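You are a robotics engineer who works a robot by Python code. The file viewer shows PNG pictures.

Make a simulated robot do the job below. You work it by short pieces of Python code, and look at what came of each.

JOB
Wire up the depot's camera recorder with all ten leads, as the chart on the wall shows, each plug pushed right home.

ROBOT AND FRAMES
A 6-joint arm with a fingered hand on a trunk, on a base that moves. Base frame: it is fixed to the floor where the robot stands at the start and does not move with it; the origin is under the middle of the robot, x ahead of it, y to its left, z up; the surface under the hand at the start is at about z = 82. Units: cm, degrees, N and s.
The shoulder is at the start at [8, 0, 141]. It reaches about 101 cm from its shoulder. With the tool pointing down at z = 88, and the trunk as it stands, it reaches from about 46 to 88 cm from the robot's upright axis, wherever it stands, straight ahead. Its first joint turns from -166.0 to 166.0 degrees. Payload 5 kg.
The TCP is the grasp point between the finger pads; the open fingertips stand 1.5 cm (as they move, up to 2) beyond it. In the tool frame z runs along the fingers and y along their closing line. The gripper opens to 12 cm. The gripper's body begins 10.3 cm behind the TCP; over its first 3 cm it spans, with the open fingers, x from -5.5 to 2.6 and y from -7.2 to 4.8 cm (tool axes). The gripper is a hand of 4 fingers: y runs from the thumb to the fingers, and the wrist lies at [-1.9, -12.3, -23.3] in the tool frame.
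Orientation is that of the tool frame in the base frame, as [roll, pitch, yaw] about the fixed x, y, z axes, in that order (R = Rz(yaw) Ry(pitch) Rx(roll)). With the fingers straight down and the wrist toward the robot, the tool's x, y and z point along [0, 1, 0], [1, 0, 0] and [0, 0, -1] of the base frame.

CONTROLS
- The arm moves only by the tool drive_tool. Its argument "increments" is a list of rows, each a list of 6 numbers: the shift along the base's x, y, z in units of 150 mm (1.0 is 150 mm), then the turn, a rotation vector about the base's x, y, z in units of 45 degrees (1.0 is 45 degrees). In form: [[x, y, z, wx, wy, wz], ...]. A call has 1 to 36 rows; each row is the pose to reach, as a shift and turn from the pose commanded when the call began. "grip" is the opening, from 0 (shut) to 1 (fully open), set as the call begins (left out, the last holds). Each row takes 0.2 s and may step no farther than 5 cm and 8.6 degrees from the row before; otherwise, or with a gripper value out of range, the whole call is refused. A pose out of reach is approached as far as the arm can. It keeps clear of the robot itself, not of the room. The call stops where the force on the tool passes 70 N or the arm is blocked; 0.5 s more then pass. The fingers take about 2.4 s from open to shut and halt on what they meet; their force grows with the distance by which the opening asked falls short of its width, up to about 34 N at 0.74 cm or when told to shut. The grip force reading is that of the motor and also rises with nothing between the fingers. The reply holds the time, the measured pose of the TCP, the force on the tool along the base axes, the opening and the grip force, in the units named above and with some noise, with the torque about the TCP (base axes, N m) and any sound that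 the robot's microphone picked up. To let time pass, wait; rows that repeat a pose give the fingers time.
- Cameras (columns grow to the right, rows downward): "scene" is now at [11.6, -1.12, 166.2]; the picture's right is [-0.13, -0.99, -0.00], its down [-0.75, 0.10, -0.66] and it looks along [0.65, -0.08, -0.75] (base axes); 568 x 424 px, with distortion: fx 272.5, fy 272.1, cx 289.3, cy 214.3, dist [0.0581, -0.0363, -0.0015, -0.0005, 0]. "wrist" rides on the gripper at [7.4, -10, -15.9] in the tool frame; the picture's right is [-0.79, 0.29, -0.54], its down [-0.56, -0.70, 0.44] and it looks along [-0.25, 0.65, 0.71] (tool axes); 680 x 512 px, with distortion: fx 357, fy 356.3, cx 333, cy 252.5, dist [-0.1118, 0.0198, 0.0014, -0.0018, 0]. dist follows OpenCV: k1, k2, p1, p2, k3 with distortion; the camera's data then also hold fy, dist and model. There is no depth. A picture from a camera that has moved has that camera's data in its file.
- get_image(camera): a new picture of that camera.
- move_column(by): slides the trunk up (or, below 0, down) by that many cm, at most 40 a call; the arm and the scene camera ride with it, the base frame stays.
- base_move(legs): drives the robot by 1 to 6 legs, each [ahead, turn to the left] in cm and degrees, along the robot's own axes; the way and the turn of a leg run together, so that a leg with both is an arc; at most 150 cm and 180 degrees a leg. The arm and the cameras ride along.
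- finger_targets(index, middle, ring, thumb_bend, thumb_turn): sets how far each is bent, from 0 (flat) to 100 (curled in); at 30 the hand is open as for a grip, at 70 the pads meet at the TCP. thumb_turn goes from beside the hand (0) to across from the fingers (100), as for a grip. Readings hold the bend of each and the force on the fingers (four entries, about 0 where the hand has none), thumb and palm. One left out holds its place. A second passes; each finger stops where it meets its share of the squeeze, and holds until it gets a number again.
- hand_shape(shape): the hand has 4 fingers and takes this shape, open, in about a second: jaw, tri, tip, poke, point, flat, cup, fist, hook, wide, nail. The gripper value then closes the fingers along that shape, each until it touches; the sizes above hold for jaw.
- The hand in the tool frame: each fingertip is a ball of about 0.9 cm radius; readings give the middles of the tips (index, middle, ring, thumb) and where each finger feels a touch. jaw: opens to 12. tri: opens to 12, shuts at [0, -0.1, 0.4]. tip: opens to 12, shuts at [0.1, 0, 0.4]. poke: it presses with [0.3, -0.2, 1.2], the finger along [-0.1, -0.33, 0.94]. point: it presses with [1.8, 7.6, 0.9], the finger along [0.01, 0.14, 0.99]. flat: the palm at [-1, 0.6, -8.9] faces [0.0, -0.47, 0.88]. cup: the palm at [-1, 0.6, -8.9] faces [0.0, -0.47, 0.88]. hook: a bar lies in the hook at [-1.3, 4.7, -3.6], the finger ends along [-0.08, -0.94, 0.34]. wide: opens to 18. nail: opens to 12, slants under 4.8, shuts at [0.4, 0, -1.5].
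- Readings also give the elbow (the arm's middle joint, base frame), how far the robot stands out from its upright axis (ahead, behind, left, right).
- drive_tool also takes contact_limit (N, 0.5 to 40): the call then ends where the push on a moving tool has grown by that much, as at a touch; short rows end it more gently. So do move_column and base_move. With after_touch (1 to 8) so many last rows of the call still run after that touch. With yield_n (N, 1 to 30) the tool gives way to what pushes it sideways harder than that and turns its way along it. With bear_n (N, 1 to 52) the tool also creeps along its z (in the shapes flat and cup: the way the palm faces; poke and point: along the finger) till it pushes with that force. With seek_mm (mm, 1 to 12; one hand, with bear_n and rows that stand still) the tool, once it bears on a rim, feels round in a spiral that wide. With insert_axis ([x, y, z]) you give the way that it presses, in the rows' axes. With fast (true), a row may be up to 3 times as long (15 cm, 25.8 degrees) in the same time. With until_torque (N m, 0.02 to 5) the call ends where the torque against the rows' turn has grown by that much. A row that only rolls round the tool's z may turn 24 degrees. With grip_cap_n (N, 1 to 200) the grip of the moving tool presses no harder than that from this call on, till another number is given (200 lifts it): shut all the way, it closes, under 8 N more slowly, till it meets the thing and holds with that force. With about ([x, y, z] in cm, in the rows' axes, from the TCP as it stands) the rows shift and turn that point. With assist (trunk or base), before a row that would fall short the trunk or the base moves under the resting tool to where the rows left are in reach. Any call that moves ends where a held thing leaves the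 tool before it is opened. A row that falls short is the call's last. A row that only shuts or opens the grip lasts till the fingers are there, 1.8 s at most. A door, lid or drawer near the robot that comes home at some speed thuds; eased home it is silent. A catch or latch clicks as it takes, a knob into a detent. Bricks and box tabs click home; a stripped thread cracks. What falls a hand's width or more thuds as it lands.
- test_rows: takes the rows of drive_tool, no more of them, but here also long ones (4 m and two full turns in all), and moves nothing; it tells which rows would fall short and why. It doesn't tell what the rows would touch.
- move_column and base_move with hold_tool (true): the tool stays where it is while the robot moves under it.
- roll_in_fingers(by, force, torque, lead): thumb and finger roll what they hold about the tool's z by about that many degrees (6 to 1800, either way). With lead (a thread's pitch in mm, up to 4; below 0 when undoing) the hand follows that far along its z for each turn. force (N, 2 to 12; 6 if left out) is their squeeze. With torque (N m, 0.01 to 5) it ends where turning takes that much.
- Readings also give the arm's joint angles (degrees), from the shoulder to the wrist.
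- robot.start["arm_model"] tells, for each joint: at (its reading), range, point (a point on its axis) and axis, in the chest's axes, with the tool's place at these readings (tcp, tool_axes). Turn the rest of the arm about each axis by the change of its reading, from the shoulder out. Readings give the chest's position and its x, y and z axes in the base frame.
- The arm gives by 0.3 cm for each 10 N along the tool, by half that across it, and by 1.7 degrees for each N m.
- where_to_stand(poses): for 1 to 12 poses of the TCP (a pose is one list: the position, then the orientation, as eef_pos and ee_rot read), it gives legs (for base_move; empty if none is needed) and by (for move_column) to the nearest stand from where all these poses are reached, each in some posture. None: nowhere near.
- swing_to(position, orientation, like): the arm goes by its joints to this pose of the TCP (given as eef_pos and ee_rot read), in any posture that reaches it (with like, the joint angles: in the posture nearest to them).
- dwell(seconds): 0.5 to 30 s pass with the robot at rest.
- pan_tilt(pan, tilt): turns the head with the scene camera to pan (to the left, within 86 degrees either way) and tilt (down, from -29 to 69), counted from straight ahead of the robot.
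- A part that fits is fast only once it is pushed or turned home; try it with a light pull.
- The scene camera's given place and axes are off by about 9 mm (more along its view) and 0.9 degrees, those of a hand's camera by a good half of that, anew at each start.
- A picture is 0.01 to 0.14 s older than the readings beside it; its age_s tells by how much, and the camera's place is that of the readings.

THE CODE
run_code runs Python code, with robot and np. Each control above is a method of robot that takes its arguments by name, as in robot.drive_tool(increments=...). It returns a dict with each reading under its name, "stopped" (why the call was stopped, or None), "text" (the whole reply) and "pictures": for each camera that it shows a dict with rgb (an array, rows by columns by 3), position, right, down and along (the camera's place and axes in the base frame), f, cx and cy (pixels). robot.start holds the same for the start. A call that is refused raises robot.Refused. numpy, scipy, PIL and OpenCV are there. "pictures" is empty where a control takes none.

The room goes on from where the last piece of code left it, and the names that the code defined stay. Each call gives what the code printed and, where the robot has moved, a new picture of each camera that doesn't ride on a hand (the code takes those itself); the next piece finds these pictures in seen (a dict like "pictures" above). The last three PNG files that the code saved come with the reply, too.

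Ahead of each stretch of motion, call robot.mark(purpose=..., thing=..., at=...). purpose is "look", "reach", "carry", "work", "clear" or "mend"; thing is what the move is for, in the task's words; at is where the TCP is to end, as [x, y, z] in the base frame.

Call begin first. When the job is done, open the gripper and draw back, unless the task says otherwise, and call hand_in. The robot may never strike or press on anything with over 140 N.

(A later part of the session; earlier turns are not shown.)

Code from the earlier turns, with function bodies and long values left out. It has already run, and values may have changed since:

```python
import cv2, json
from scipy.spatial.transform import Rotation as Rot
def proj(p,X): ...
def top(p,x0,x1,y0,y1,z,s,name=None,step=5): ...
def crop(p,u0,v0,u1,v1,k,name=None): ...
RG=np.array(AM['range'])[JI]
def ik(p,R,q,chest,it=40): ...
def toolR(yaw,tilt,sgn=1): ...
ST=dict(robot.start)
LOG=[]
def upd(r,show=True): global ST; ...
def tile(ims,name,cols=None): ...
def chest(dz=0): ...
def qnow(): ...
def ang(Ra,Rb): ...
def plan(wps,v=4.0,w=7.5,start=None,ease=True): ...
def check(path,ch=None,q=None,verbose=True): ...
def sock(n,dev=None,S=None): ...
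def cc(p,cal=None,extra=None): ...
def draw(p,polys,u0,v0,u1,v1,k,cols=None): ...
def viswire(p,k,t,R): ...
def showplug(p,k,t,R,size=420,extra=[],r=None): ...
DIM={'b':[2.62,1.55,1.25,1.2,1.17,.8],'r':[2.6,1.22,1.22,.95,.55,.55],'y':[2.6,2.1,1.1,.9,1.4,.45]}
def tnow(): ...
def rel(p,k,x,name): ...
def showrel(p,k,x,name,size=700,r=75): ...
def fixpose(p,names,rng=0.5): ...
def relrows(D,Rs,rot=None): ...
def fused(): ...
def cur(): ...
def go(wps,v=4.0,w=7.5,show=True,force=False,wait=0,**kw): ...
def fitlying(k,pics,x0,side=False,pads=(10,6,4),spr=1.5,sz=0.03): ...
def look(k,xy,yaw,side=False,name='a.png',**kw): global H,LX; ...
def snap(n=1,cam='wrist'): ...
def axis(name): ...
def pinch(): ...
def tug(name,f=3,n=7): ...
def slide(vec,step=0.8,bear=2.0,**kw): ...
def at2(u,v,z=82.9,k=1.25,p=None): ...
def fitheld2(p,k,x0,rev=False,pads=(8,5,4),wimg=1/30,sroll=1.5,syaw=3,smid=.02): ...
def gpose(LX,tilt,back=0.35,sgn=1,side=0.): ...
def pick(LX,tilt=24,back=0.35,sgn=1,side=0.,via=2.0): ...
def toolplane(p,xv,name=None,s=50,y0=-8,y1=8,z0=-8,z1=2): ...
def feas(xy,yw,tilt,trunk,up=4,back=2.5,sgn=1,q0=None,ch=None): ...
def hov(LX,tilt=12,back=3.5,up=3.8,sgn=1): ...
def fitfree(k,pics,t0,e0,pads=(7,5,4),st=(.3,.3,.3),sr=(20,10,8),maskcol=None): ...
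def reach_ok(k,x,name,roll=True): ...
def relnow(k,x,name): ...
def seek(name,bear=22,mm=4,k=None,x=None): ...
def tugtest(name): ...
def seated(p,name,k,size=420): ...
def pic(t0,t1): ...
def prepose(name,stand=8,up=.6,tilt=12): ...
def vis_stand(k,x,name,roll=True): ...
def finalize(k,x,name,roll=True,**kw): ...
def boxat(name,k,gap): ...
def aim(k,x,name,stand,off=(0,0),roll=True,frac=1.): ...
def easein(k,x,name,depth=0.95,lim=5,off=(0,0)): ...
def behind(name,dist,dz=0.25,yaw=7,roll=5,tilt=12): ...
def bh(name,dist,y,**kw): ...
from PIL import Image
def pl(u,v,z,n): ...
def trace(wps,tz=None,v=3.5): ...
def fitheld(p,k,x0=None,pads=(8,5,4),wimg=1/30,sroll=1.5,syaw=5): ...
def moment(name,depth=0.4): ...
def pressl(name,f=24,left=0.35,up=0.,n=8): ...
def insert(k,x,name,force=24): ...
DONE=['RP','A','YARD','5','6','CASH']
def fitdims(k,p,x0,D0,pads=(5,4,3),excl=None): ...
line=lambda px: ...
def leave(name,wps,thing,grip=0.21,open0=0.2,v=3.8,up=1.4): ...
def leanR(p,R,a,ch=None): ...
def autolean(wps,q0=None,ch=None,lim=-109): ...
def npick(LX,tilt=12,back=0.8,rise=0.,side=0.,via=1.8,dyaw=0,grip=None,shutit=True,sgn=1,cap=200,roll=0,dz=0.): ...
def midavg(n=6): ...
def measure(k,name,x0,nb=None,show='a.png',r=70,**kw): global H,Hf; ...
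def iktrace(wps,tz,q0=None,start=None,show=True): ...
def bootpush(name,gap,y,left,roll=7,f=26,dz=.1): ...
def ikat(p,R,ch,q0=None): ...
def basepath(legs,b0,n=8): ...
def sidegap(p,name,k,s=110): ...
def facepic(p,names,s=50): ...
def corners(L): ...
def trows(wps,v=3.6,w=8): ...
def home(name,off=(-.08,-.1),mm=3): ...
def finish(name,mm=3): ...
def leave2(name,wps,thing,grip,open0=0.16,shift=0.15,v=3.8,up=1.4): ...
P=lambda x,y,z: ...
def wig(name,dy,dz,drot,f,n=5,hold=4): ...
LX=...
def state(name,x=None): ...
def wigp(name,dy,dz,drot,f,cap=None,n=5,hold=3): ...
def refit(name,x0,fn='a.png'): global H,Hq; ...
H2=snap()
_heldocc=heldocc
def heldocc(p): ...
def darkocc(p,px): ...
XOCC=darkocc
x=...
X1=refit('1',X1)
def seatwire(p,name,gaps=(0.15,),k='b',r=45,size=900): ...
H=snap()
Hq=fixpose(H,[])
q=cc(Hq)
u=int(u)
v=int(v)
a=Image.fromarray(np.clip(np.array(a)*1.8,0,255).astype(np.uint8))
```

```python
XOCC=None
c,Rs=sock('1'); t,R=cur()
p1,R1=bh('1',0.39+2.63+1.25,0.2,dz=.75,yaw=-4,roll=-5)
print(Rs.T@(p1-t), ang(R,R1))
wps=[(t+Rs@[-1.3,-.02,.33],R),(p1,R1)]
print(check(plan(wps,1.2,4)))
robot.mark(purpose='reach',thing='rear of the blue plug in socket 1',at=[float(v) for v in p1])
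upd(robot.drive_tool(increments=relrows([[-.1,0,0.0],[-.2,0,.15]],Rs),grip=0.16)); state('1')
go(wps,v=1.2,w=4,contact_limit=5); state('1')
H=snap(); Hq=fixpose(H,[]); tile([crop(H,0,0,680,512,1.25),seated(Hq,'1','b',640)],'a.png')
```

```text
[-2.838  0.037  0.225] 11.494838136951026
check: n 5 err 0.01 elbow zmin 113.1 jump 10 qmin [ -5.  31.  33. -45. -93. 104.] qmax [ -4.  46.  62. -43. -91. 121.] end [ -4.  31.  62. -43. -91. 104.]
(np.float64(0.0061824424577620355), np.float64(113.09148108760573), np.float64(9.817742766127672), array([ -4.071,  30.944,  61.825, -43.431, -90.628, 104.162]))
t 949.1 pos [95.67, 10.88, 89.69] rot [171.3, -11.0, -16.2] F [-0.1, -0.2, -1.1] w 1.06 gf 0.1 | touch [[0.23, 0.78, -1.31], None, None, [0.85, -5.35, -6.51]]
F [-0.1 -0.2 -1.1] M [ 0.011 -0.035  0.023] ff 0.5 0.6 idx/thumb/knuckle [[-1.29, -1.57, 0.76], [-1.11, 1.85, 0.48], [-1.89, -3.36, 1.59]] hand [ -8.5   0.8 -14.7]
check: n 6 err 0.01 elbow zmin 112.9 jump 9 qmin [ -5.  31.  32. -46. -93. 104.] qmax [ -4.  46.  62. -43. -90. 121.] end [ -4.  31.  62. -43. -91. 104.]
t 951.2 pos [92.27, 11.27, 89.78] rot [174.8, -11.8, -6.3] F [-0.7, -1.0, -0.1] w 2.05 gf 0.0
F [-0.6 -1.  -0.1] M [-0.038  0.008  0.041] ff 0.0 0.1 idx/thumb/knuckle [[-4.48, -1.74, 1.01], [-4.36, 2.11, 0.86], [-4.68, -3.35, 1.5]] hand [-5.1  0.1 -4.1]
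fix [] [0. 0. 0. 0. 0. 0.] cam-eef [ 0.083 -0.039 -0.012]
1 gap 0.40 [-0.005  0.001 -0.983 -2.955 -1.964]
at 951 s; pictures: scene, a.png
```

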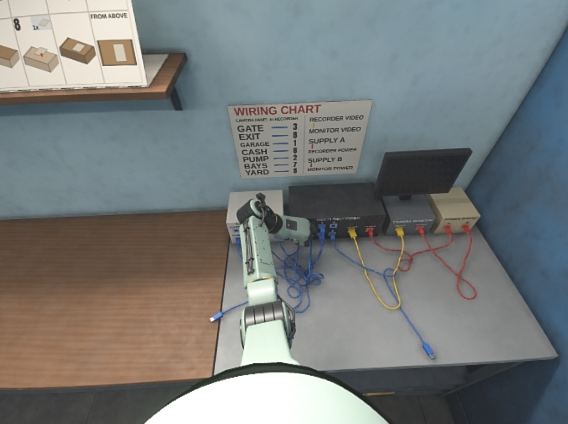

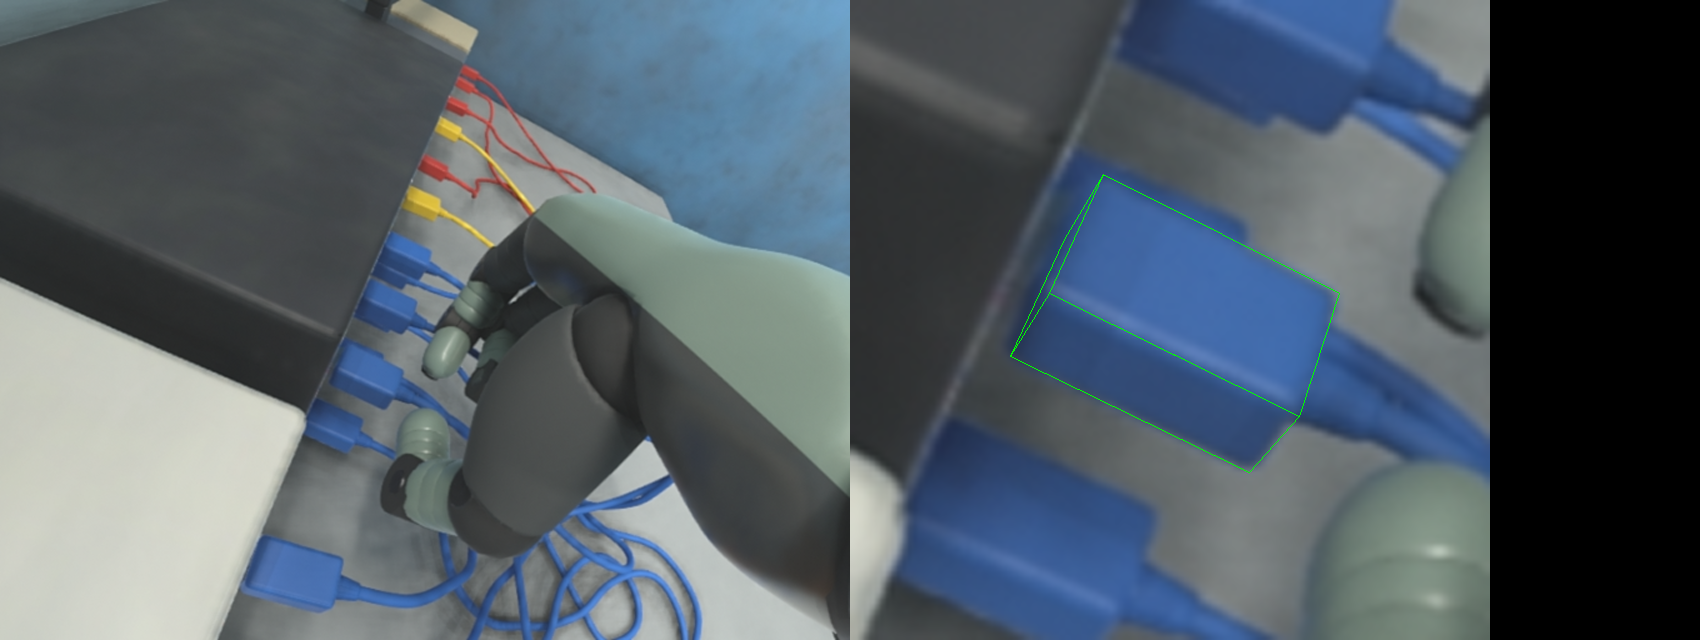

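```python
def bootpush2(name,gap,y,left,roll=7,yaw=0,f=26,dz=.1,n=9):
    c,Rs=sock(name); p1,R1=bh(name,gap+2.63+1.1,y,dz=dz,yaw=yaw,roll=roll)
    robot.mark(purpose='work',thing='blue lead plug into socket '+name,at=[float(v) for v in p1+Rs[:,0]*(gap+.3)])
    go([(p1,R1)],v=.6,grip=0.09,contact_limit=3,show=False); print('off',cur()[0]-p1)
    upd(robot.drive_tool(increments=relrows([[.15,0,0],[.3,0,0],[.32,0,0],[.32,0,0]],Rs),grip=0,grip_cap_n=12)); state(name)
    rows=relrows([[0,left*min(1,(i+1)/6),0] for i in range(n)],Rs)
    r=upd(robot.drive_tool(increments=rows,bear_n=f,insert_axis=axis(name))); state(name); return r.get('heard')
print(bootpush2('1',.40,.1,.15,roll=-4,yaw=-4,dz=0.0))
H=snap(); Hq=fixpose(H,[]); tile([crop(H,0,0,680,512,1.25),seatwire(Hq,'1',size=640)],'a.png')
```

```text
off [ 0.143 -0.093 -0.081]
t 953.5 pos [92.82, 11.17, 88.82] rot [175.9, -11.9, -6.6] F [-1.5, 0.5, 0.1] w 0.1 gf 12.1 | touch [[0.76, 0.27, -1.77], None, None, [0.53, -0.31, -1.85]]
F [-1.5  0.4  0.1] M [-0.021 -0.011 -0.038] ff 5.8 4.3 idx/thumb/knuckle [[-3.73, -0.7, -0.07], [-3.9, 1.19, -0.12], [-4.14, -3.46, 0.45]] hand [-4.   0.1 -4.1]
t 955.4 pos [93.34, 11.11, 88.54] rot [175.8, -12.0, -7.1] F [-25.5, -1.1, 0.8] w 0.17 gf 11.9 | mean force [-24.89, -0.5, 0.04] | touch [[0.87, 0.57, -1.53], None, None, [0.33, -0.19, -1.85]] | heard snap
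F [-25.4  -2.6   0.8] M [-0.012  0.034 -0.048] ff 18.8 5.1 idx/thumb/knuckle [[-3.31, -0.92, -0.35], [-3.6, 1.08, -0.25], [-3.67, -3.51, 0.16]] hand [-4.   0.  -4.7]
snap
moving? same 2
fix [] [0. 0. 0. 0. 0. 0.] cam-eef [ 0.024 -0.089 -0.072]
at 955 s; pictures: scene, a.png
```

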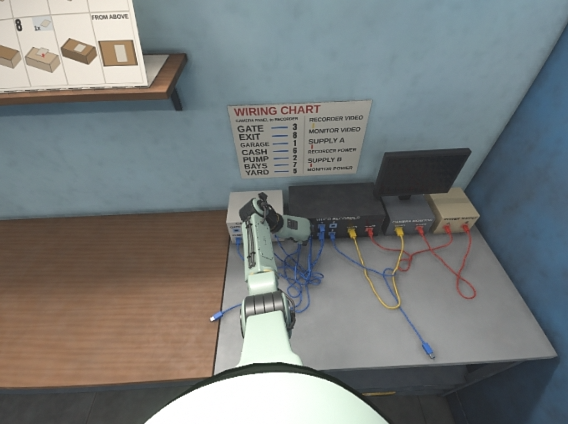

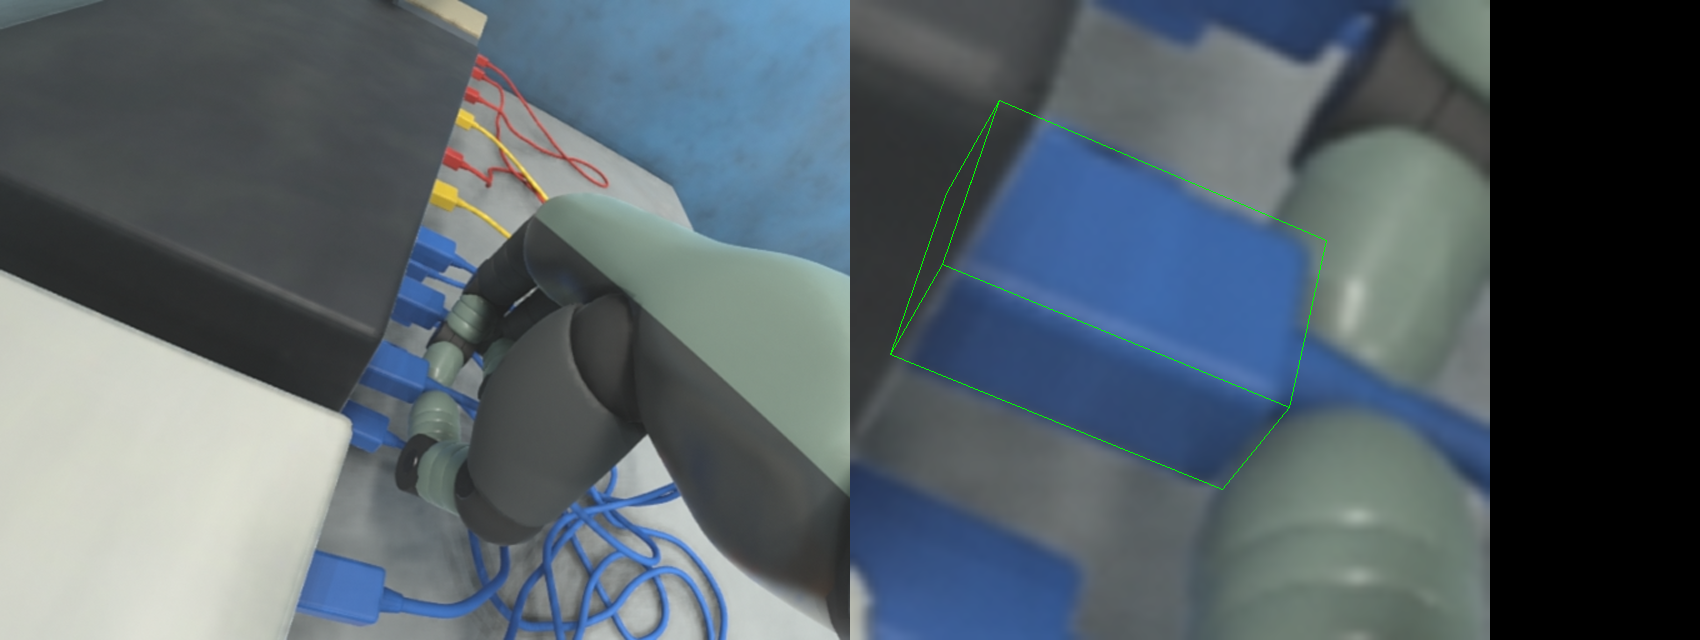

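```python
robot.mark(purpose='work',thing='light pull on the plug in socket 1',at=[float(v) for v in cur()[0]])
p0=fused()
upd(robot.drive_tool(increments=[[0]*6]*11,bear_n=3,insert_axis=[-v for v in axis('1')],grip=0,grip_cap_n=24)); print((fused()-p0)@sock('1')[1]); state('1')
H=snap(); Hq=fixpose(H,[]); tile([crop(H,0,0,680,512,1.25),seatwire(Hq,'1',size=640)],'a.png')
```

```text
t 957.8 pos [92.92, 11.15, 88.7] rot [176.0, -12.0, -6.7] F [3.6, -2.1, 0.2] w 0.0 gf 24.0 | mean force [-0.33, -2.05, 0.17] | touch [[0.83, 0.38, -1.7], None, None, [0.62, -0.17, -1.94]]
[-0.409  0.036  0.239]
F [ 3.7 -1.9  0.2] M [ 0.024 -0.003  0.03 ] ff 10.8 6.1 idx/thumb/knuckle [[-3.48, -0.73, -0.09], [-3.83, 0.96, -0.05], [-4.06, -3.48, 0.39]] hand [-3.9 -0.  -4.2]
fix [] [0. 0. 0. 0. 0. 0.] cam-eef [ 0.052 -0.05   0.087]
at 958 s; pictures: scene, a.png
```

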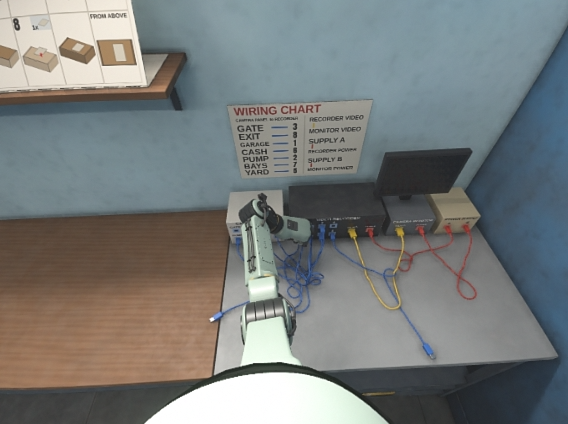

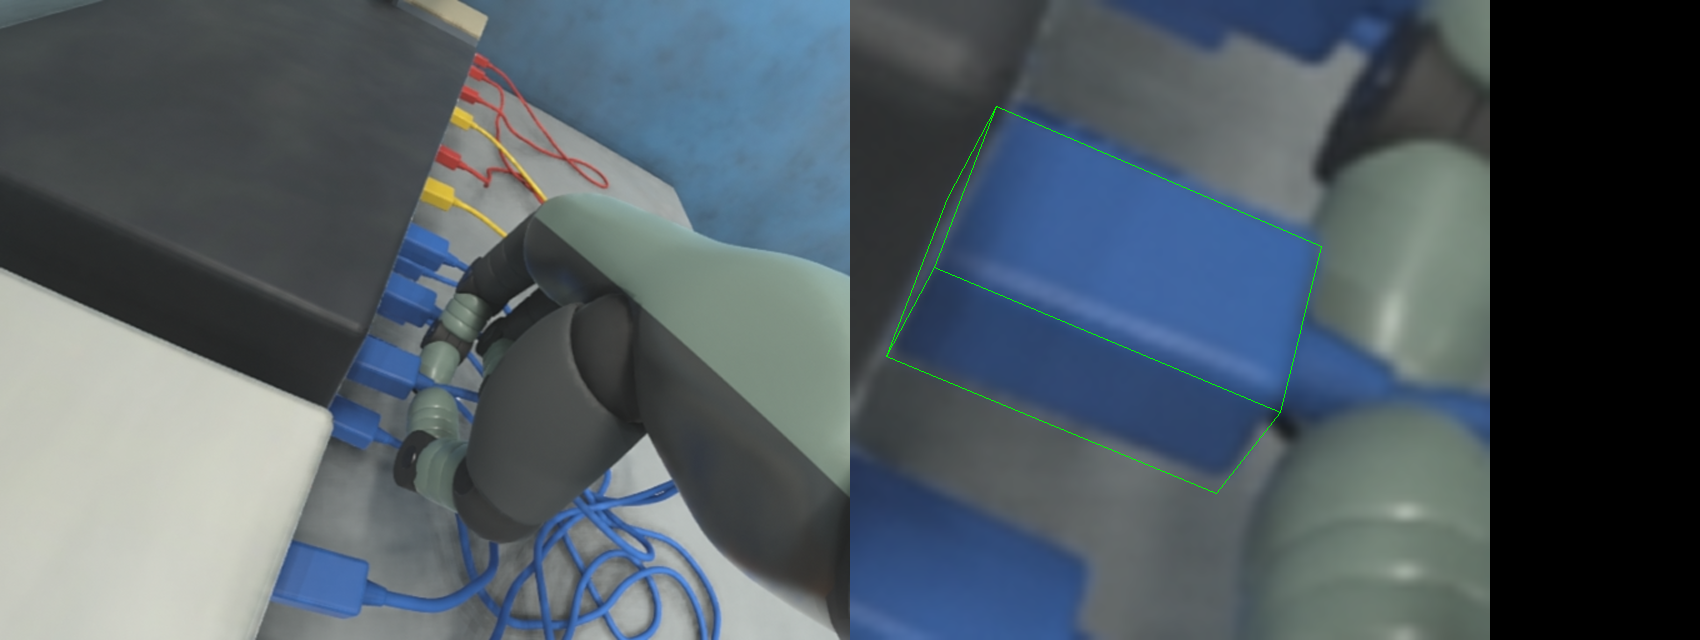

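```python
DONE.append('1'); DRES=[0,0,0]
S=snap(6,'scene'); top(S,45,100,-45,50,82.5,12,'a.png')
L0,(t,R),cst=fitlying('b',[S],[52.6,-22,188]); print(L0,cst)
showplug(S,'b',t,R,600).save('b.png')
```

```text
[ 52.619 -21.727 191.579   0.     -0.048   0.062] 1.5387281863242304
at 958 s; pictures: a.png, b.png
```

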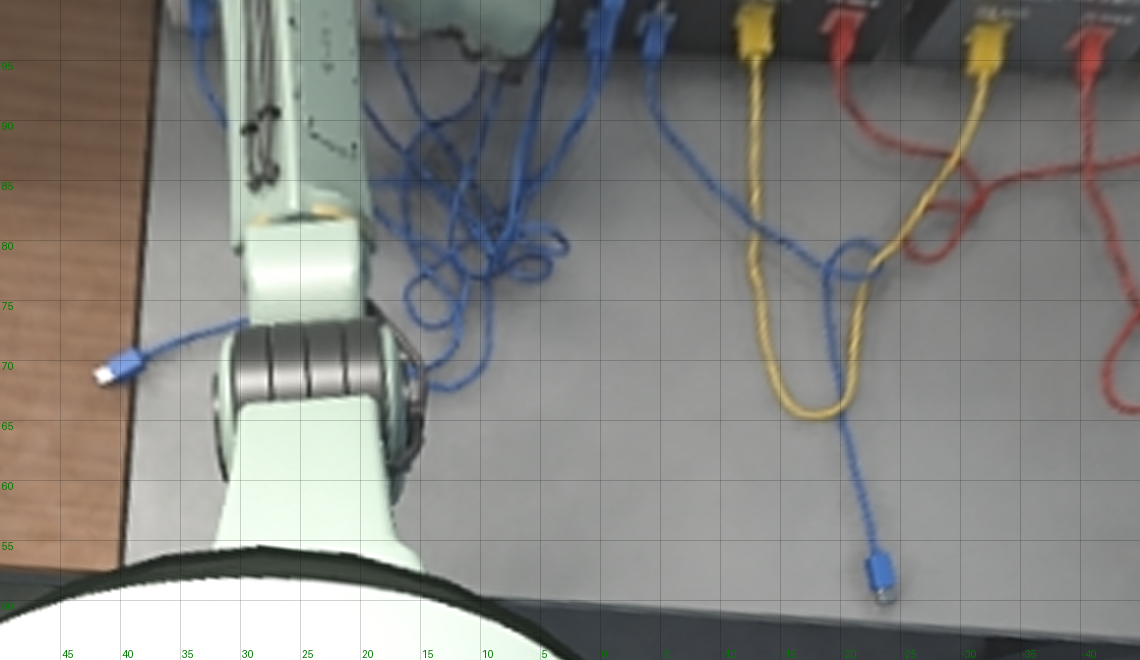

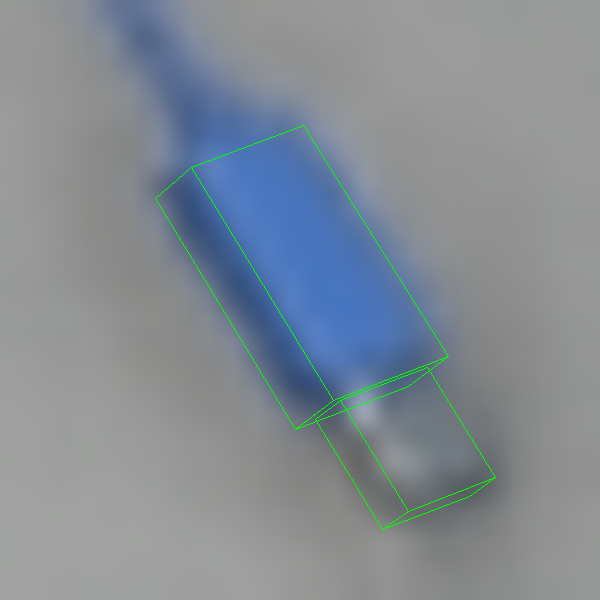

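```python
print(RG)
def sols(p,R,ch):
    out=[]
    d=np.degrees(np.arctan2(p[1]-ch[1],p[0]-ch[0]))-ch[3]
    for j6 in (-150,-60,60,150):
        for j4 in (-40,0,40):
            q,e,el,wr=ik(np.array(p,float),R,np.array([-d,30,60,j4,-90,j6]),ch,150)
            if e<.3 and not any(np.abs(q-o[0]).max()<5 for o in out): out.append((q,e,el))
    return out
for z in (136,139,142,145,148,151):
    ch=chest(); ch[2]=z
    for tilt in (12,):
        gp,gR=gpose(L0[:3],tilt,.6)
        print(z,tilt,[(q.round(0).tolist(),round(e,2),el.round(0).tolist()) for q,e,el in sols(gp,gR,ch)], ikat(gp,gR,ch)[:2])
```

```text
[[-164.  164.]
 [ -66.  124.]
 [  16.  147.]
 [-164.  164.]
 [-115.  115.]
 [-172.  172.]]
136 12 [] (array([  57.037,   39.845,   53.461,   -1.028, -115.   ,  172.   ]), np.float64(15.844848960616682))
139 12 [] (array([  57.815,   40.023,   47.03 ,    0.645, -115.   ,  172.   ]), np.float64(13.582241304549077))
142 12 [] (array([  58.646,   41.277,   38.979,    2.256, -115.   ,  172.   ]), np.float64(11.947434619522515))
145 12 [] (array([  59.108,   45.302,   25.649,    2.954, -109.485,  172.   ]), np.float64(11.435900602464224))
148 12 [] (array([ 57.078,  52.987,  16.   ,  -1.017, -98.584, 172.   ]), np.float64(22.11145142178005))
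151 12 [] (array([ 55.831,  54.625,  16.   ,  -3.177, -94.988, 172.   ]), np.float64(30.08040617995951))
at 958 s; pictures: none, as the robot has not moved
```

```python
for z in (130,136,140,144,148,152):
    ch=chest(); ch[2]=z
    for tilt in (12,0,-10):
        gp,gR=gpose(L0[:3],tilt,.6); q,e,el,wr=ik(gp,gR,np.array([58,40,50,0,-100,-150.]),ch,200)
        print(z,tilt,q.round(0),'%.2f'%e,el.round(0),wr.round(0))
print(robot.where_to_stand(poses=[[float(v) for v in np.r_[gpose(L0[:3],12,.6)[0],Rot.from_matrix(gpose(L0[:3],12,.6)[1]).as_euler('xyz',degrees=True)]]])['text'])
```

```text
130 12 [  60.   42.   63.    4. -115. -154.] 16.27 [ 45.  -4. 102.] [ 63. -33. 107.]
130 0 [  64.   39.   69.   15. -115. -156.] 16.41 [ 43.  -4. 101.] [ 58. -34. 108.]
130 -10 [  68.   38.   72.   24. -115. -157.] 15.79 [ 40.  -4. 100.] [ 53. -35. 108.]
136 12 [  59.   40.   52.    3. -115. -155.] 9.03 [ 45.  -3. 107.] [ 62. -33. 105.]
136 0 [  64.   37.   59.   12. -115. -159.] 9.64 [ 42.  -3. 106.] [ 58. -34. 106.]
136 -10 [  67.   36.   62.   20. -115. -163.] 9.52 [ 40.  -3. 105.] [ 54. -34. 106.]
140 12 [  59.   41.   42.    3. -115. -156.] 3.84 [ 45.  -4. 112.] [ 62. -32. 104.]
140 0 [  63.   38.   51.   11. -115. -161.] 4.98 [ 42.  -3. 110.] [ 58. -33. 105.]
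140 -10 [  67.   36.   54.   18. -115. -166.] 5.17 [ 41.  -3. 109.] [ 54. -34. 105.]
144 12 [  59.   46.   25.    3. -109. -156.] 0.00 [ 46.  -6. 119.] [ 62. -32. 104.]
144 0 [  63.   40.   39.   10. -115. -163.] 0.00 [ 43.  -4. 115.] [ 58. -33. 105.]
144 -10 [  67.   37.   44.   17. -115. -168.] 0.42 [ 41.  -4. 114.] [ 54. -34. 105.]
148 12 [  59.   52.   16.    3. -100. -157.] 20.07 [ 49. -10. 130.] [ 65. -37. 117.]
148 0 [  63.   49.   16.    9.  -98. -166.] 2.80 [ 45.  -8. 124.] [ 58. -34. 107.]
148 -10 [  67.   42.   28.   16. -105. -172.] 0.01 [ 42.  -6. 120.] [ 54. -34. 105.]
152 12 [  59.   60.   16.    3.  -85. -158.] 12.39 [ 48.  -8. 131.] [ 64. -34. 115.]
152 0 [  63.   55.   16.    9.  -87. -168.] 19.68 [ 46. -10. 132.] [ 60. -38. 118.]
152 -10 [  67.   56.   16.   15.  -84. -172.] 7.44 [ 43.  -9. 129.] [ 55. -36. 111.]
legs: [[0.0, 80.5], [-45.62, 0.0], [0.0, -95.5]]
by: 0.0
at 958 s; pictures: scene
```

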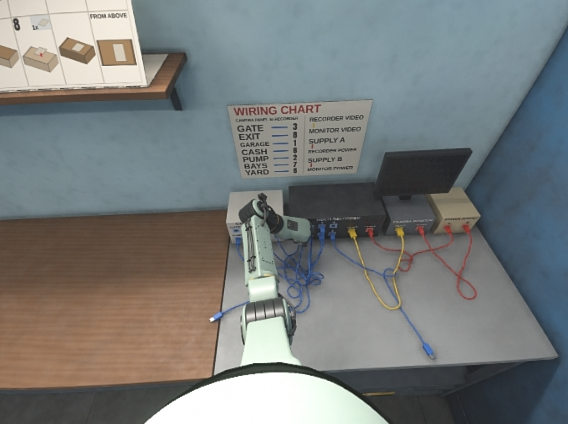

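```python
for z in (143,144,145,146,147):
    ch=chest(); ch[2]=z
    for tilt in (12,8,4):
        s=''
        for nm,(p,R) in (('g',gpose(L0[:3],tilt,.6)),('h',hov(L0,tilt,2.5,3))):
            q,e,el,wr=ik(p-[0,0,.3*(nm=='g')],R,np.array([59,42,35,3,-105,-156.]),ch,200); s+=' %s %s %.2f'%(nm,q.round(0),e)
        print(z,tilt,s)
```

```text
143 12  g [  59.   45.   29.    3. -112. -156.] 0.01 h [  57.   44.   37.    4. -115. -154.] 2.50
143 8  g [  61.   42.   35.    5. -114. -158.] 0.00 h [  59.   42.   42.    7. -115. -156.] 3.21
143 4  g [  62.   41.   39.    8. -115. -161.] 0.31 h [  60.   40.   45.   10. -115. -157.] 3.68
144 12  g [  59.   47.   22.    3. -108. -156.] 0.01 h [  57.   45.   34.    4. -115. -154.] 0.91
144 8  g [  61.   44.   30.    5. -111. -159.] 0.01 h [  59.   42.   38.    7. -115. -156.] 1.79
144 4  g [  62.   42.   35.    8. -113. -161.] 0.00 h [  60.   41.   42.    9. -115. -158.] 2.36
145 12  g [  59.   52.   16.    3. -101. -157.] 4.64 h [  57.   46.   29.    4. -113. -154.] 0.00
145 8  g [  61.   46.   23.    5. -107. -159.] 0.00 h [  59.   43.   35.    7. -115. -156.] 0.26
145 4  g [  62.   43.   30.    7. -110. -161.] 0.00 h [  60.   42.   39.    9. -115. -158.] 0.97
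146 12  g [  59.   54.   16.    3.  -97. -157.] 9.65 h [  57.   48.   22.    4. -109. -154.] 0.01
146 8  g [  61.   51.   16.    5. -100. -160.] 3.68 h [  59.   45.   31.    6. -112. -157.] 0.01
146 4  g [  62.   45.   24.    7. -105. -162.] 0.01 h [  60.   42.   36.    9. -114. -159.] 0.01
147 12  g [  59.   58.   16.    3.  -91. -157.] 4.91 h [  57.   53.   16.    4. -102. -155.] 4.17
147 8  g [  61.   53.   16.    5.  -96. -160.] 9.29 h [  59.   47.   25.    6. -109. -157.] 0.00
147 4  g [  62.   50.   16.    7.  -98. -163.] 3.79 h [  60.   44.   31.    9. -111. -159.] 0.00
at 958 s; pictures: none, as the robot has not moved
```

```python
S=snap(12,'scene'); a=top(cc(S),58,98,-35,5,82.5,24,None); 
b=crop(S,325,225,425,335,9)
tile([a,b],'a.png')
```

```text
at 958 s; pictures: a.png
```

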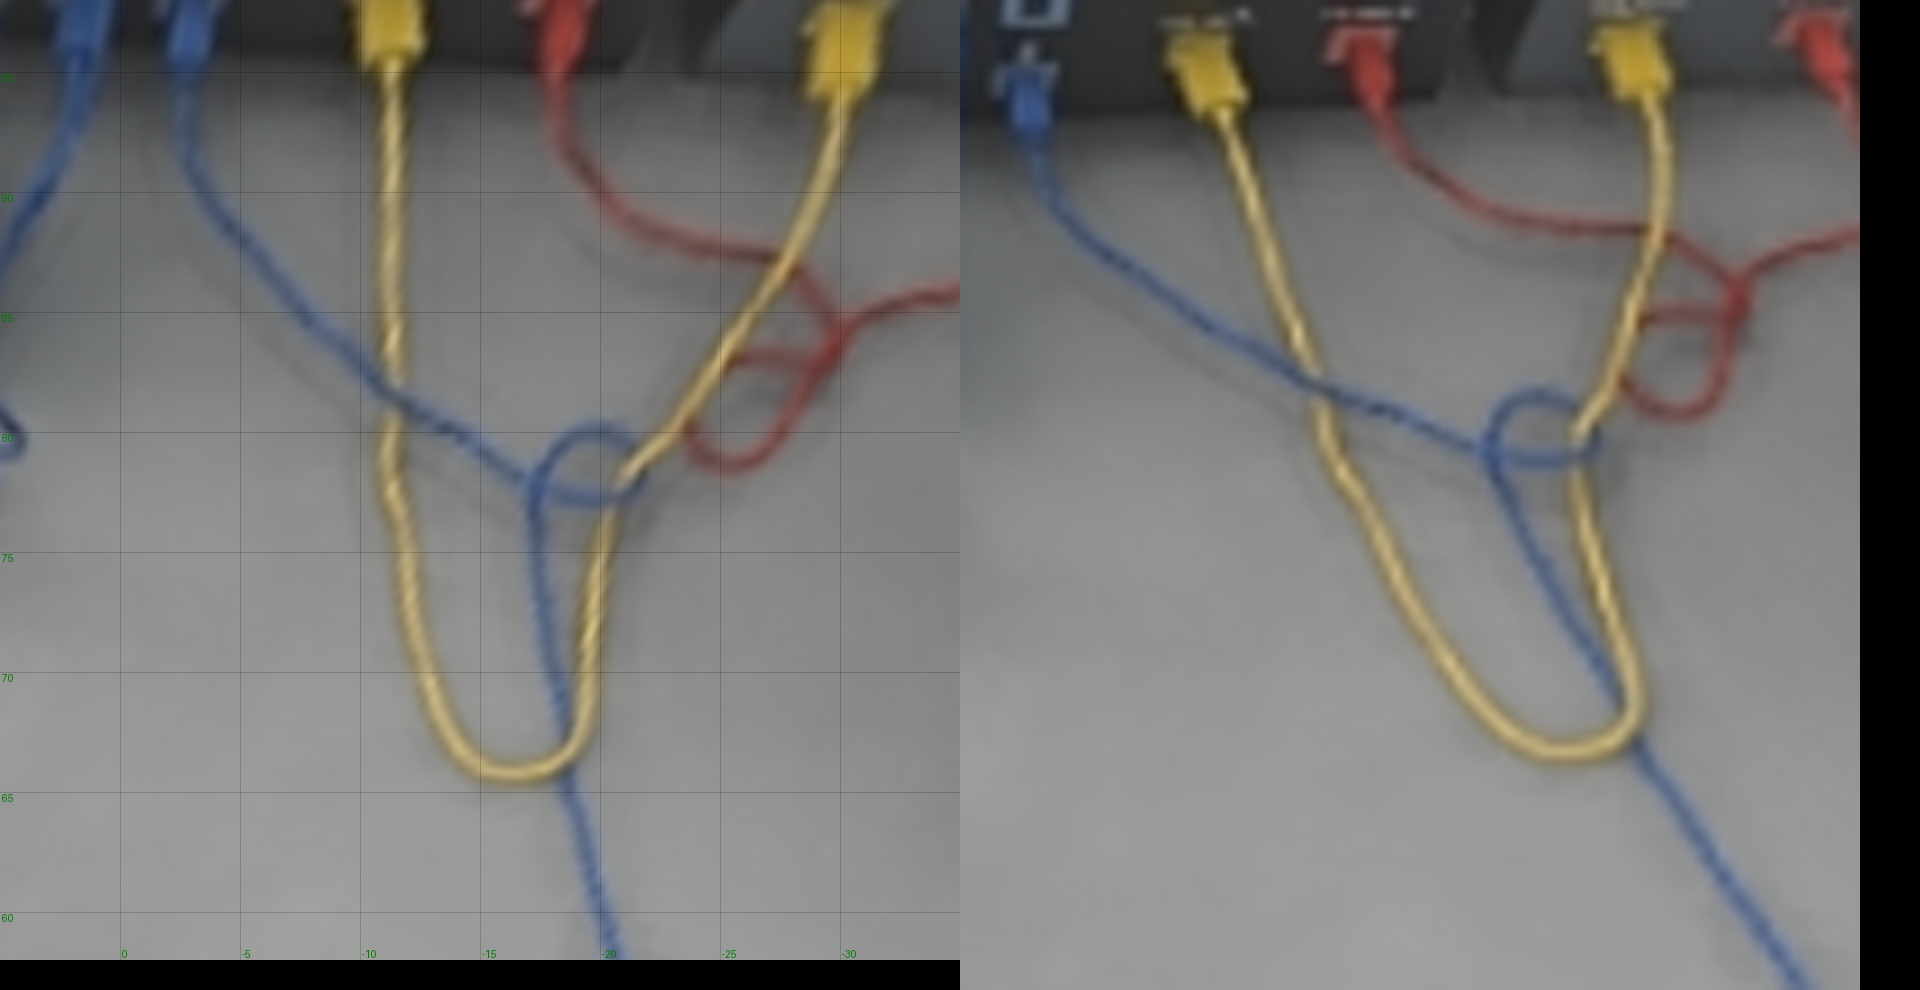

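```python
L0=L0[:3].copy(); TI=10
hp,hR=hov(L0,TI,3.0,3.6)
t,R=cur(); Rs=sock('1')[1]; w0=[(t+Rs@[-1.0,.2,1.8],R)]
raw=[([86,9.5,95.5],toolR(5,12)),([73,-1,96],toolR(85,10)),([60,-15,92.5],toolR(160,10))]
W=autolean(w0+raw)[1:]
e,ez,j,q=check(plan(w0+W,3.8,8)); trows(w0+W,3.8,8)
W2=autolean([(hp,hR)],q0=q,ch=chest(-2),lim=-112)
print(W[-1][0],hp)
```

```text
[92.  11.4 90.5] lean 0 [ -4.  29.  67. -42. -93. 102.] 0.00 elbow [ 53.  23. 112.]
[86.   9.5 95.5] lean 0 [  1.  17.  96. -36. -96.  79.] 0.00 elbow [ 45.  21. 108.]
[73. -1. 96.] lean 0 [ 43.   8. 110.  28. -91. -26.] 0.00 elbow [ 37.  15. 106.]
[ 60.  -15.   92.5] lean 39 [  64.   10.  104.   34. -108. -128.] 0.00 elbow [ 35.  12. 107.]
check: n 25 err 0.01 elbow zmin 106.1 jump 14 qmin [  -4.    3.   66.  -42. -108. -128.] qmax [ 64.  30. 116.  35. -80. 103.] end [  64.   10.  104.   34. -108. -128.]
25 every row is in reach

[ 56.  -21.1  85.2] lean 33 [  59.   17.   89.    9. -111. -157.] 0.00 elbow [ 38.   8. 106.]
[ 60.  -15.   92.5] [ 56.005 -21.074  85.179]
at 958 s; pictures: scene
```

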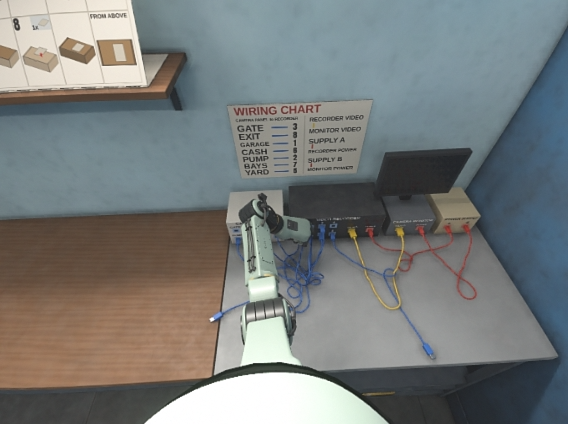

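```python
hp,hR=hov(L0,TI,3.0,3.4)
W=[([86,9.5,94.5],toolR(5,12)),([74,0,92],toolR(70,10)),([65,-11,87.5],toolR(125,10)),([59.5,-18.5,85.5],toolR(163,10))]
W=[(np.array(a,float),b) for a,b in W]
path=plan(w0+W+[(hp,hR)],3.8,8); q=qnow(); 
for p,R in path:
    q,e,el,_=ik(p,R,q,chest(),100); print(p.round(1),q.round(0),'%.2f'%e)
```

```text
[92.1 11.4 90.4] [ -4.  30.  66. -42. -93. 102.] 0.00
[89.3 10.8 92.9] [ -2.  23.  81. -40. -95.  92.] 0.00
[86.2  9.6 94.5] [  1.  17.  94. -36. -95.  81.] 0.01
[84.2  8.5 94.5] [  4.  12. 101. -33. -91.  71.] 0.00
[82.4  7.5 94.3] [  7.   9. 106. -28. -87.  62.] 0.00
[80.8  6.4 94.1] [ 11.   5. 109. -22. -83.  52.] 0.00
[79.4  5.3 93.7] [ 16.   3. 111. -15. -79.  40.] 0.00
[78.1  4.1 93.4] [ 21.   2. 113.  -8. -76.  28.] 0.00
[76.9  2.9 93. ] [ 26.   1. 113.   1. -75.  16.] 0.00
[75.6  1.6 92.5] [ 31.   1. 112.   9. -76.   3.] 0.00
[74.3  0.3 92.1] [ 36.   2. 110.  17. -78.  -9.] 0.00
[73.  -1.1 91.6] [ 41.   3. 108.  23. -81. -21.] 0.00
[71.6 -2.6 91. ] [ 45.   5. 104.  29. -85. -32.] 0.00
[70.3 -4.2 90.3] [ 49.   8. 100.  34. -89. -42.] 0.00
[69.  -5.8 89.6] [ 52.  11.  95.  37. -93. -52.] 0.00
[67.7 -7.5 88.9] [ 54.  14.  89.  38. -97. -61.] 0.00
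[66.4 -9.1 88.2] [  56.   18.   83.   39. -101.  -71.] 0.00
[ 65.2 -10.8  87.6] [  58.   21.   76.   38. -105.  -80.] 0.00
[ 64.  -12.4  87.1] [  59.   25.   70.   37. -108.  -89.] 0.00
[ 62.8 -14.2  86.6] [  59.   29.   62.   34. -110.  -99.] 0.00
[ 61.6 -15.9  86.1] [  60.   33.   54.   30. -111. -108.] 0.00
[ 60.5 -17.4  85.7] [  60.   37.   46.   26. -112. -118.] 0.00
[ 59.4 -18.6  85.5] [  60.   41.   39.   22. -112. -127.] 0.00
[ 58.4 -19.5  85.3] [  59.   44.   33.   17. -111. -136.] 0.00
[ 57.4 -20.3  85.1] [  59.   46.   28.   13. -111. -144.] 0.00
[ 56.5 -20.9  85. ] [  58.   47.   27.    8. -111. -151.] 0.00
[ 56.  -21.1  85. ] [  58.   46.   28.    6. -112. -155.] 0.00
at 958 s; pictures: none, as the robot has not moved
```

```python
W[-1]=(np.array([58.3,-19.6,85.6]),toolR(168,10))
print(ang(cur()[1],W[-1][1]))
leave2('1',W,'loose plug of the blue lead in socket 8',0.24,open0=0.11,shift=0.2,up=1.8)
look('b',L0[:2],L0[2])
```

```text
175.49790304025925
26 every row is in reach

t 959.2 pos [92.76, 11.62, 88.79] rot [176.0, -12.1, -6.4] F [-0.5, 0.5, -0.3] w 1.32 gf 0.0
check: n 26 err 0.01 elbow zmin 106.5 jump 15 qmin [  -4.    1.   35.  -42. -113. -132.] qmax [ 60.  43. 113.  39. -75. 103.] end [  60.   43.   35.   19. -112. -132.]
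t 964.9 pos [58.4, -19.71, 85.6] rot [179.7, -9.8, 168.0] F [-0.2, 0.3, 0.2] w 2.72 gf 0.0
moving? same 2
fix [] [0. 0. 0. 0. 0. 0.] cam-eef [-0.176  0.026 -0.133]
lying [ 52.838 -21.773 192.623  -0.002  -0.358   0.589] rms 2.7
at 965 s; pictures: scene, a.png
```

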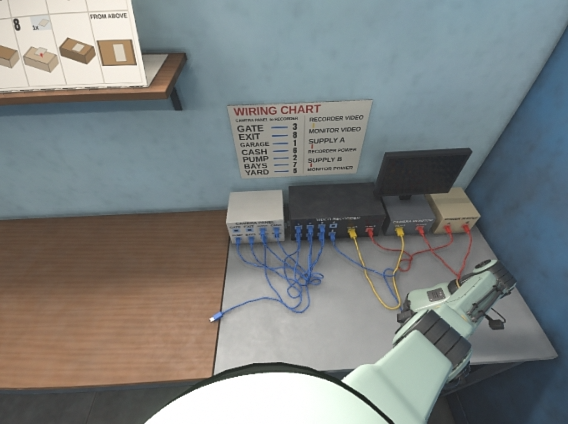

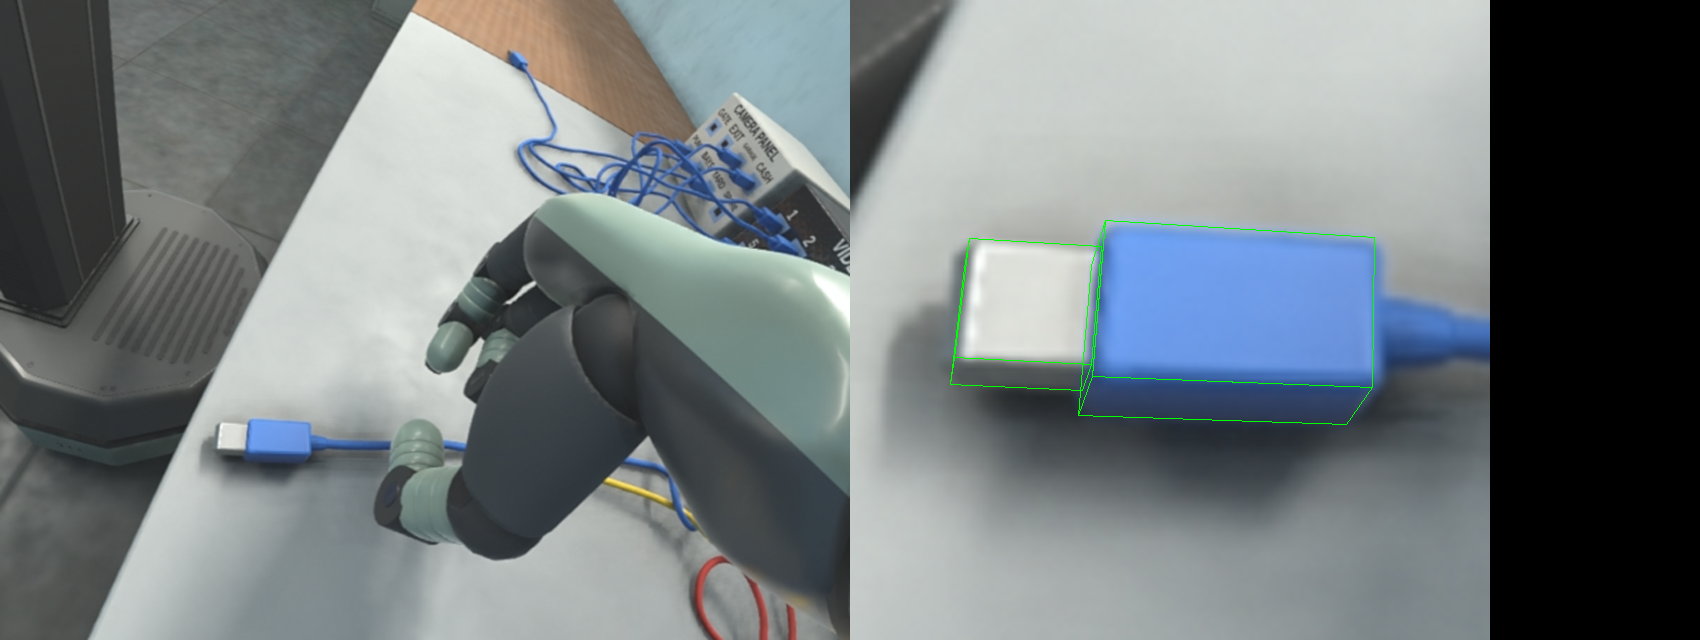

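```python
gp,gR=gpose(LX[:3],TI,.6)
print(ik(gp-[0,0,.55],gR,qnow(),chest(-2),200)[:2], chest())
robot.mark(purpose='reach',thing='loose plug of the blue lead in socket 8',at=[float(v) for v in gp])
upd(robot.move_column(by=-2.0)); print(chest())
ok=npick(LX,TI,back=0.6,grip=0.22); print(ST['joint angles'])
H=snap(); crop(H,0,0,680,512,1.25,'a.png')
```

```text
(array([  59.469,   46.271,   24.39 ,    3.577, -108.656, -158.199]), np.float64(0.0034639145994677413)) [ 21.57   21.4   145.88    0.561]
t 965.8 pos [58.33, -19.73, 83.73] rot [179.8, -9.9, 167.9] F [-0.5, 0.1, 0.1] w 2.72 gf 0.0
[ 21.54   21.44  143.97    0.561]
t 969.8 pos [53.62, -21.73, 81.32] rot [-180.0, -9.8, -167.4] F [0.1, -0.3, 1.3] w 2.71 gf 0.1 | touch [[-0.15, 1.92, -0.6], None, None, [-0.16, -1.56, -0.53]] | STOP stopped in row 11: the force on the tool changed by as much as was asked; the commanded po
off [ 0.023 -0.071 -0.045]
t 972.2 pos [53.66, -21.74, 81.28] rot [-180.0, -9.8, -167.4] F [0.6, -1.7, 1.8] w 0.9 gf 33.6 | mean force [-0.58, 0.42, 3.34] | touch [[0.1, 0.57, -0.87], None, None, [0.05, -1.07, -1.13]]
[0.47, 1.25, -1.37] [0.32, -1.7, -1.7]
plug centre expected in tool [ 0.975  0.135 -1.277]
[59.5, 45.3, 0.0, 26.9, 3.8, -110.0, -158.0]
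moving? same 2
at 972 s; pictures: scene, a.png
```

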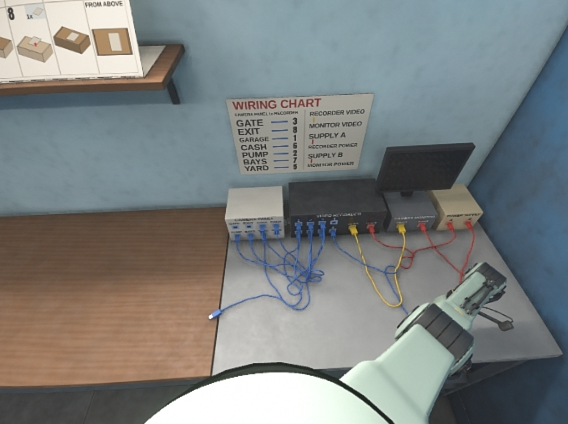

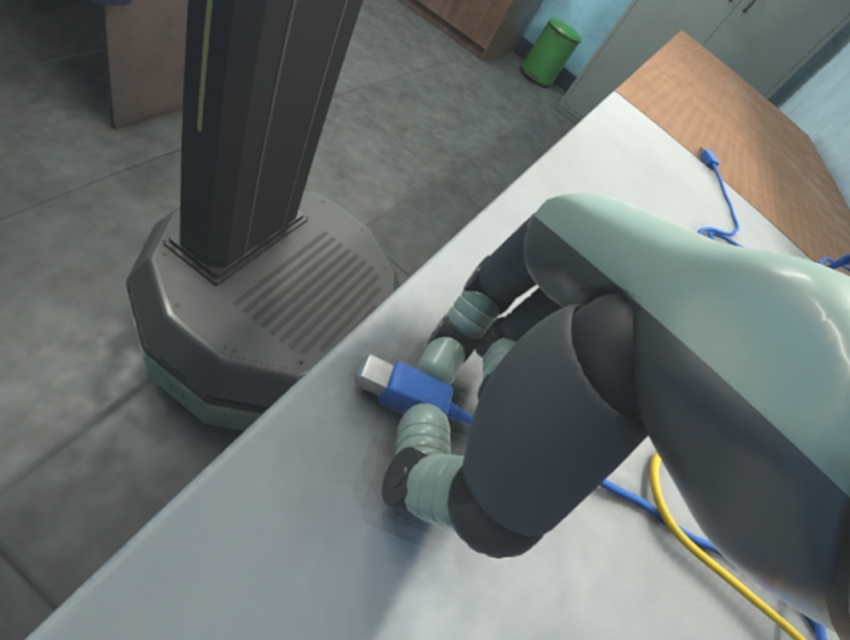

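```python
t,R=cur(); ch=chest(10); q0=qnow(); st=(t+[0,0,10],R)
raw=[([57,-27,93.5],toolR(150,10)),([62,-33,99],toolR(100,10)),([66,-31,107],toolR(60,10))]
Wa=autolean(raw,q0=q0,ch=ch,lim=-112)
e,ez,j,q=check(plan(Wa,3.5,8,start=st),ch=ch,q=q0)
pp,pR=prepose('EXIT',7.5,tilt=13)
raw=[([73,-12,109],toolR(30,10)),([78,14,106],toolR(5,12)),([85,28.5,102],toolR(-3,13)),(pp+[0,0,11],pR)]
Wb=autolean(raw,q0=q,ch=ch,lim=-112)
e,ez,j,q=check(plan(Wb,3.5,8,start=Wa[-1]),ch=ch,q=q)
for z in (141,143,145):
    c_=chest(); c_[2]=z
    print(z,[ (ik(*aim('b',np.r_[.97,-.2,-1.1,-10,0,0,DIM['b']],n,s),q,c_,200)[0].round(0).tolist(),round(ik(*aim('b',np.r_[.97,-.2,-1.1,-10,0,0,DIM['b']],n,s),q,c_,200)[1],2)) for n in ('EXIT',) for s in (4,-2)])
```

```text
[ 57.  -27.   93.5] lean 6 [  68.   51.   20.   25.  -96. -128.] 0.00 elbow [ 43. -10. 132.]
[ 62. -33.  99.] lean 0 [ 72.  48.  35.  38. -87. -81.] 0.00 elbow [ 40. -10. 130.]
[ 66. -31. 107.] lean 0 [ 67.  29.  83.  28. -85. -28.] 0.00 elbow [ 39.   0. 120.]
check: n 18 err 8.52 elbow zmin 120.4 jump 15 qmin [  60.   29.   16.    6. -106. -156.] qmax [ 72.  59.  83.  38. -83. -28.] end [ 67.  29.  83.  28. -85. -28.]
[ 73. -12. 109.] lean 0 [ 39.  11. 115.  -5. -88.  23.] 0.00 elbow [ 38.  14. 115.]
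[ 78.  14. 106.] lean 0 [  -5.    8.  113.  -39. -105.   79.] 0.00 elbow [ 39.  23. 114.]
[ 85.   28.5 102. ] lean 0 [ -21.   23.   85.  -41. -108.  106.] 0.00 elbow [ 47.  29. 118.]
[ 90.3  29.7 100.5] lean 0 [ -20.   31.   69.  -40. -102.  111.] 0.01 elbow [ 52.  30. 121.]
check: n 21 err 0.00 elbow zmin 114.0 jump 10 qmin [ -21.    5.   69.  -42. -110.  -24.] qmax [ 65.  31. 120.  26. -86. 111.] end [ -20.   31.   69.  -40. -102.  111.]
141 [([-20.0, 33.0, 68.0, -39.0, -105.0, 108.0], np.float64(0.0)), ([-18.0, 44.0, 49.0, -38.0, -97.0, 111.0], np.float64(0.0))]
143 [([-20.0, 33.0, 65.0, -39.0, -103.0, 110.0], np.float64(0.0)), ([-18.0, 44.0, 45.0, -38.0, -94.0, 114.0], np.float64(0.0))]
145 [([-20.0, 33.0, 62.0, -38.0, -100.0, 112.0], np.float64(0.0)), ([-18.0, 45.0, 40.0, -38.0, -91.0, 116.0], np.float64(0.01))]
at 972 s; pictures: none, as the robot has not moved
```

```python
Wa=[(np.array(a,float),b) for a,b in [([56,-23,93.7],toolR(163,10)),([59.5,-28,98],toolR(125,10)),([63,-33,102.5],toolR(92,10)),([66,-31,107],toolR(60,10))]]
e,ez,j,q=check(plan(Wa,3.5,8,start=st),ch=ch,q=q0)
assert e<.1
robot.mark(purpose='carry',thing='blue lead plug to socket EXIT',at=[float(v) for v in pp])
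upd(robot.move_column(by=10.0))
if trows(Wa,3.5,8): go(Wa,v=3.5,w=8)
S=snap(4,'scene'); H=snap(); tile([crop(S,280,190,500,380,4),crop(H,0,0,680,512,1.25)],'a.png')
```

```text
check: n 18 err 0.01 elbow zmin 120.4 jump 10 qmin [  60.   29.   19.    6. -108. -155.] qmax [ 71.  51.  83.  38. -85. -28.] end [ 67.  29.  83.  28. -85. -28.]
t 973.9 pos [53.7, -21.57, 91.31] rot [-180.0, -9.8, -167.4] F [0.9, 0.2, 0.2] w 0.8 gf 33.5 | touch [[0.1, 0.59, -0.88], None, None, [-0.04, -0.98, -1.14]]
18 every row is in reach

check: n 18 err 0.01 elbow zmin 120.4 jump 10 qmin [  60.   29.   21.    6. -109. -155.] qmax [ 71.  50.  83.  38. -86. -28.] end [ 67.  29.  83.  28. -86. -28.]
t 978.1 pos [65.92, -30.88, 106.94] rot [-179.9, -10.4, 59.9] F [-0.3, 0.3, -0.6] w 0.79 gf 33.9 | touch [[0.07, 0.63, -0.87], None, None, [-0.01, -1.03, -1.09]]
moving? same 2
at 978 s; pictures: scene, a.png
```

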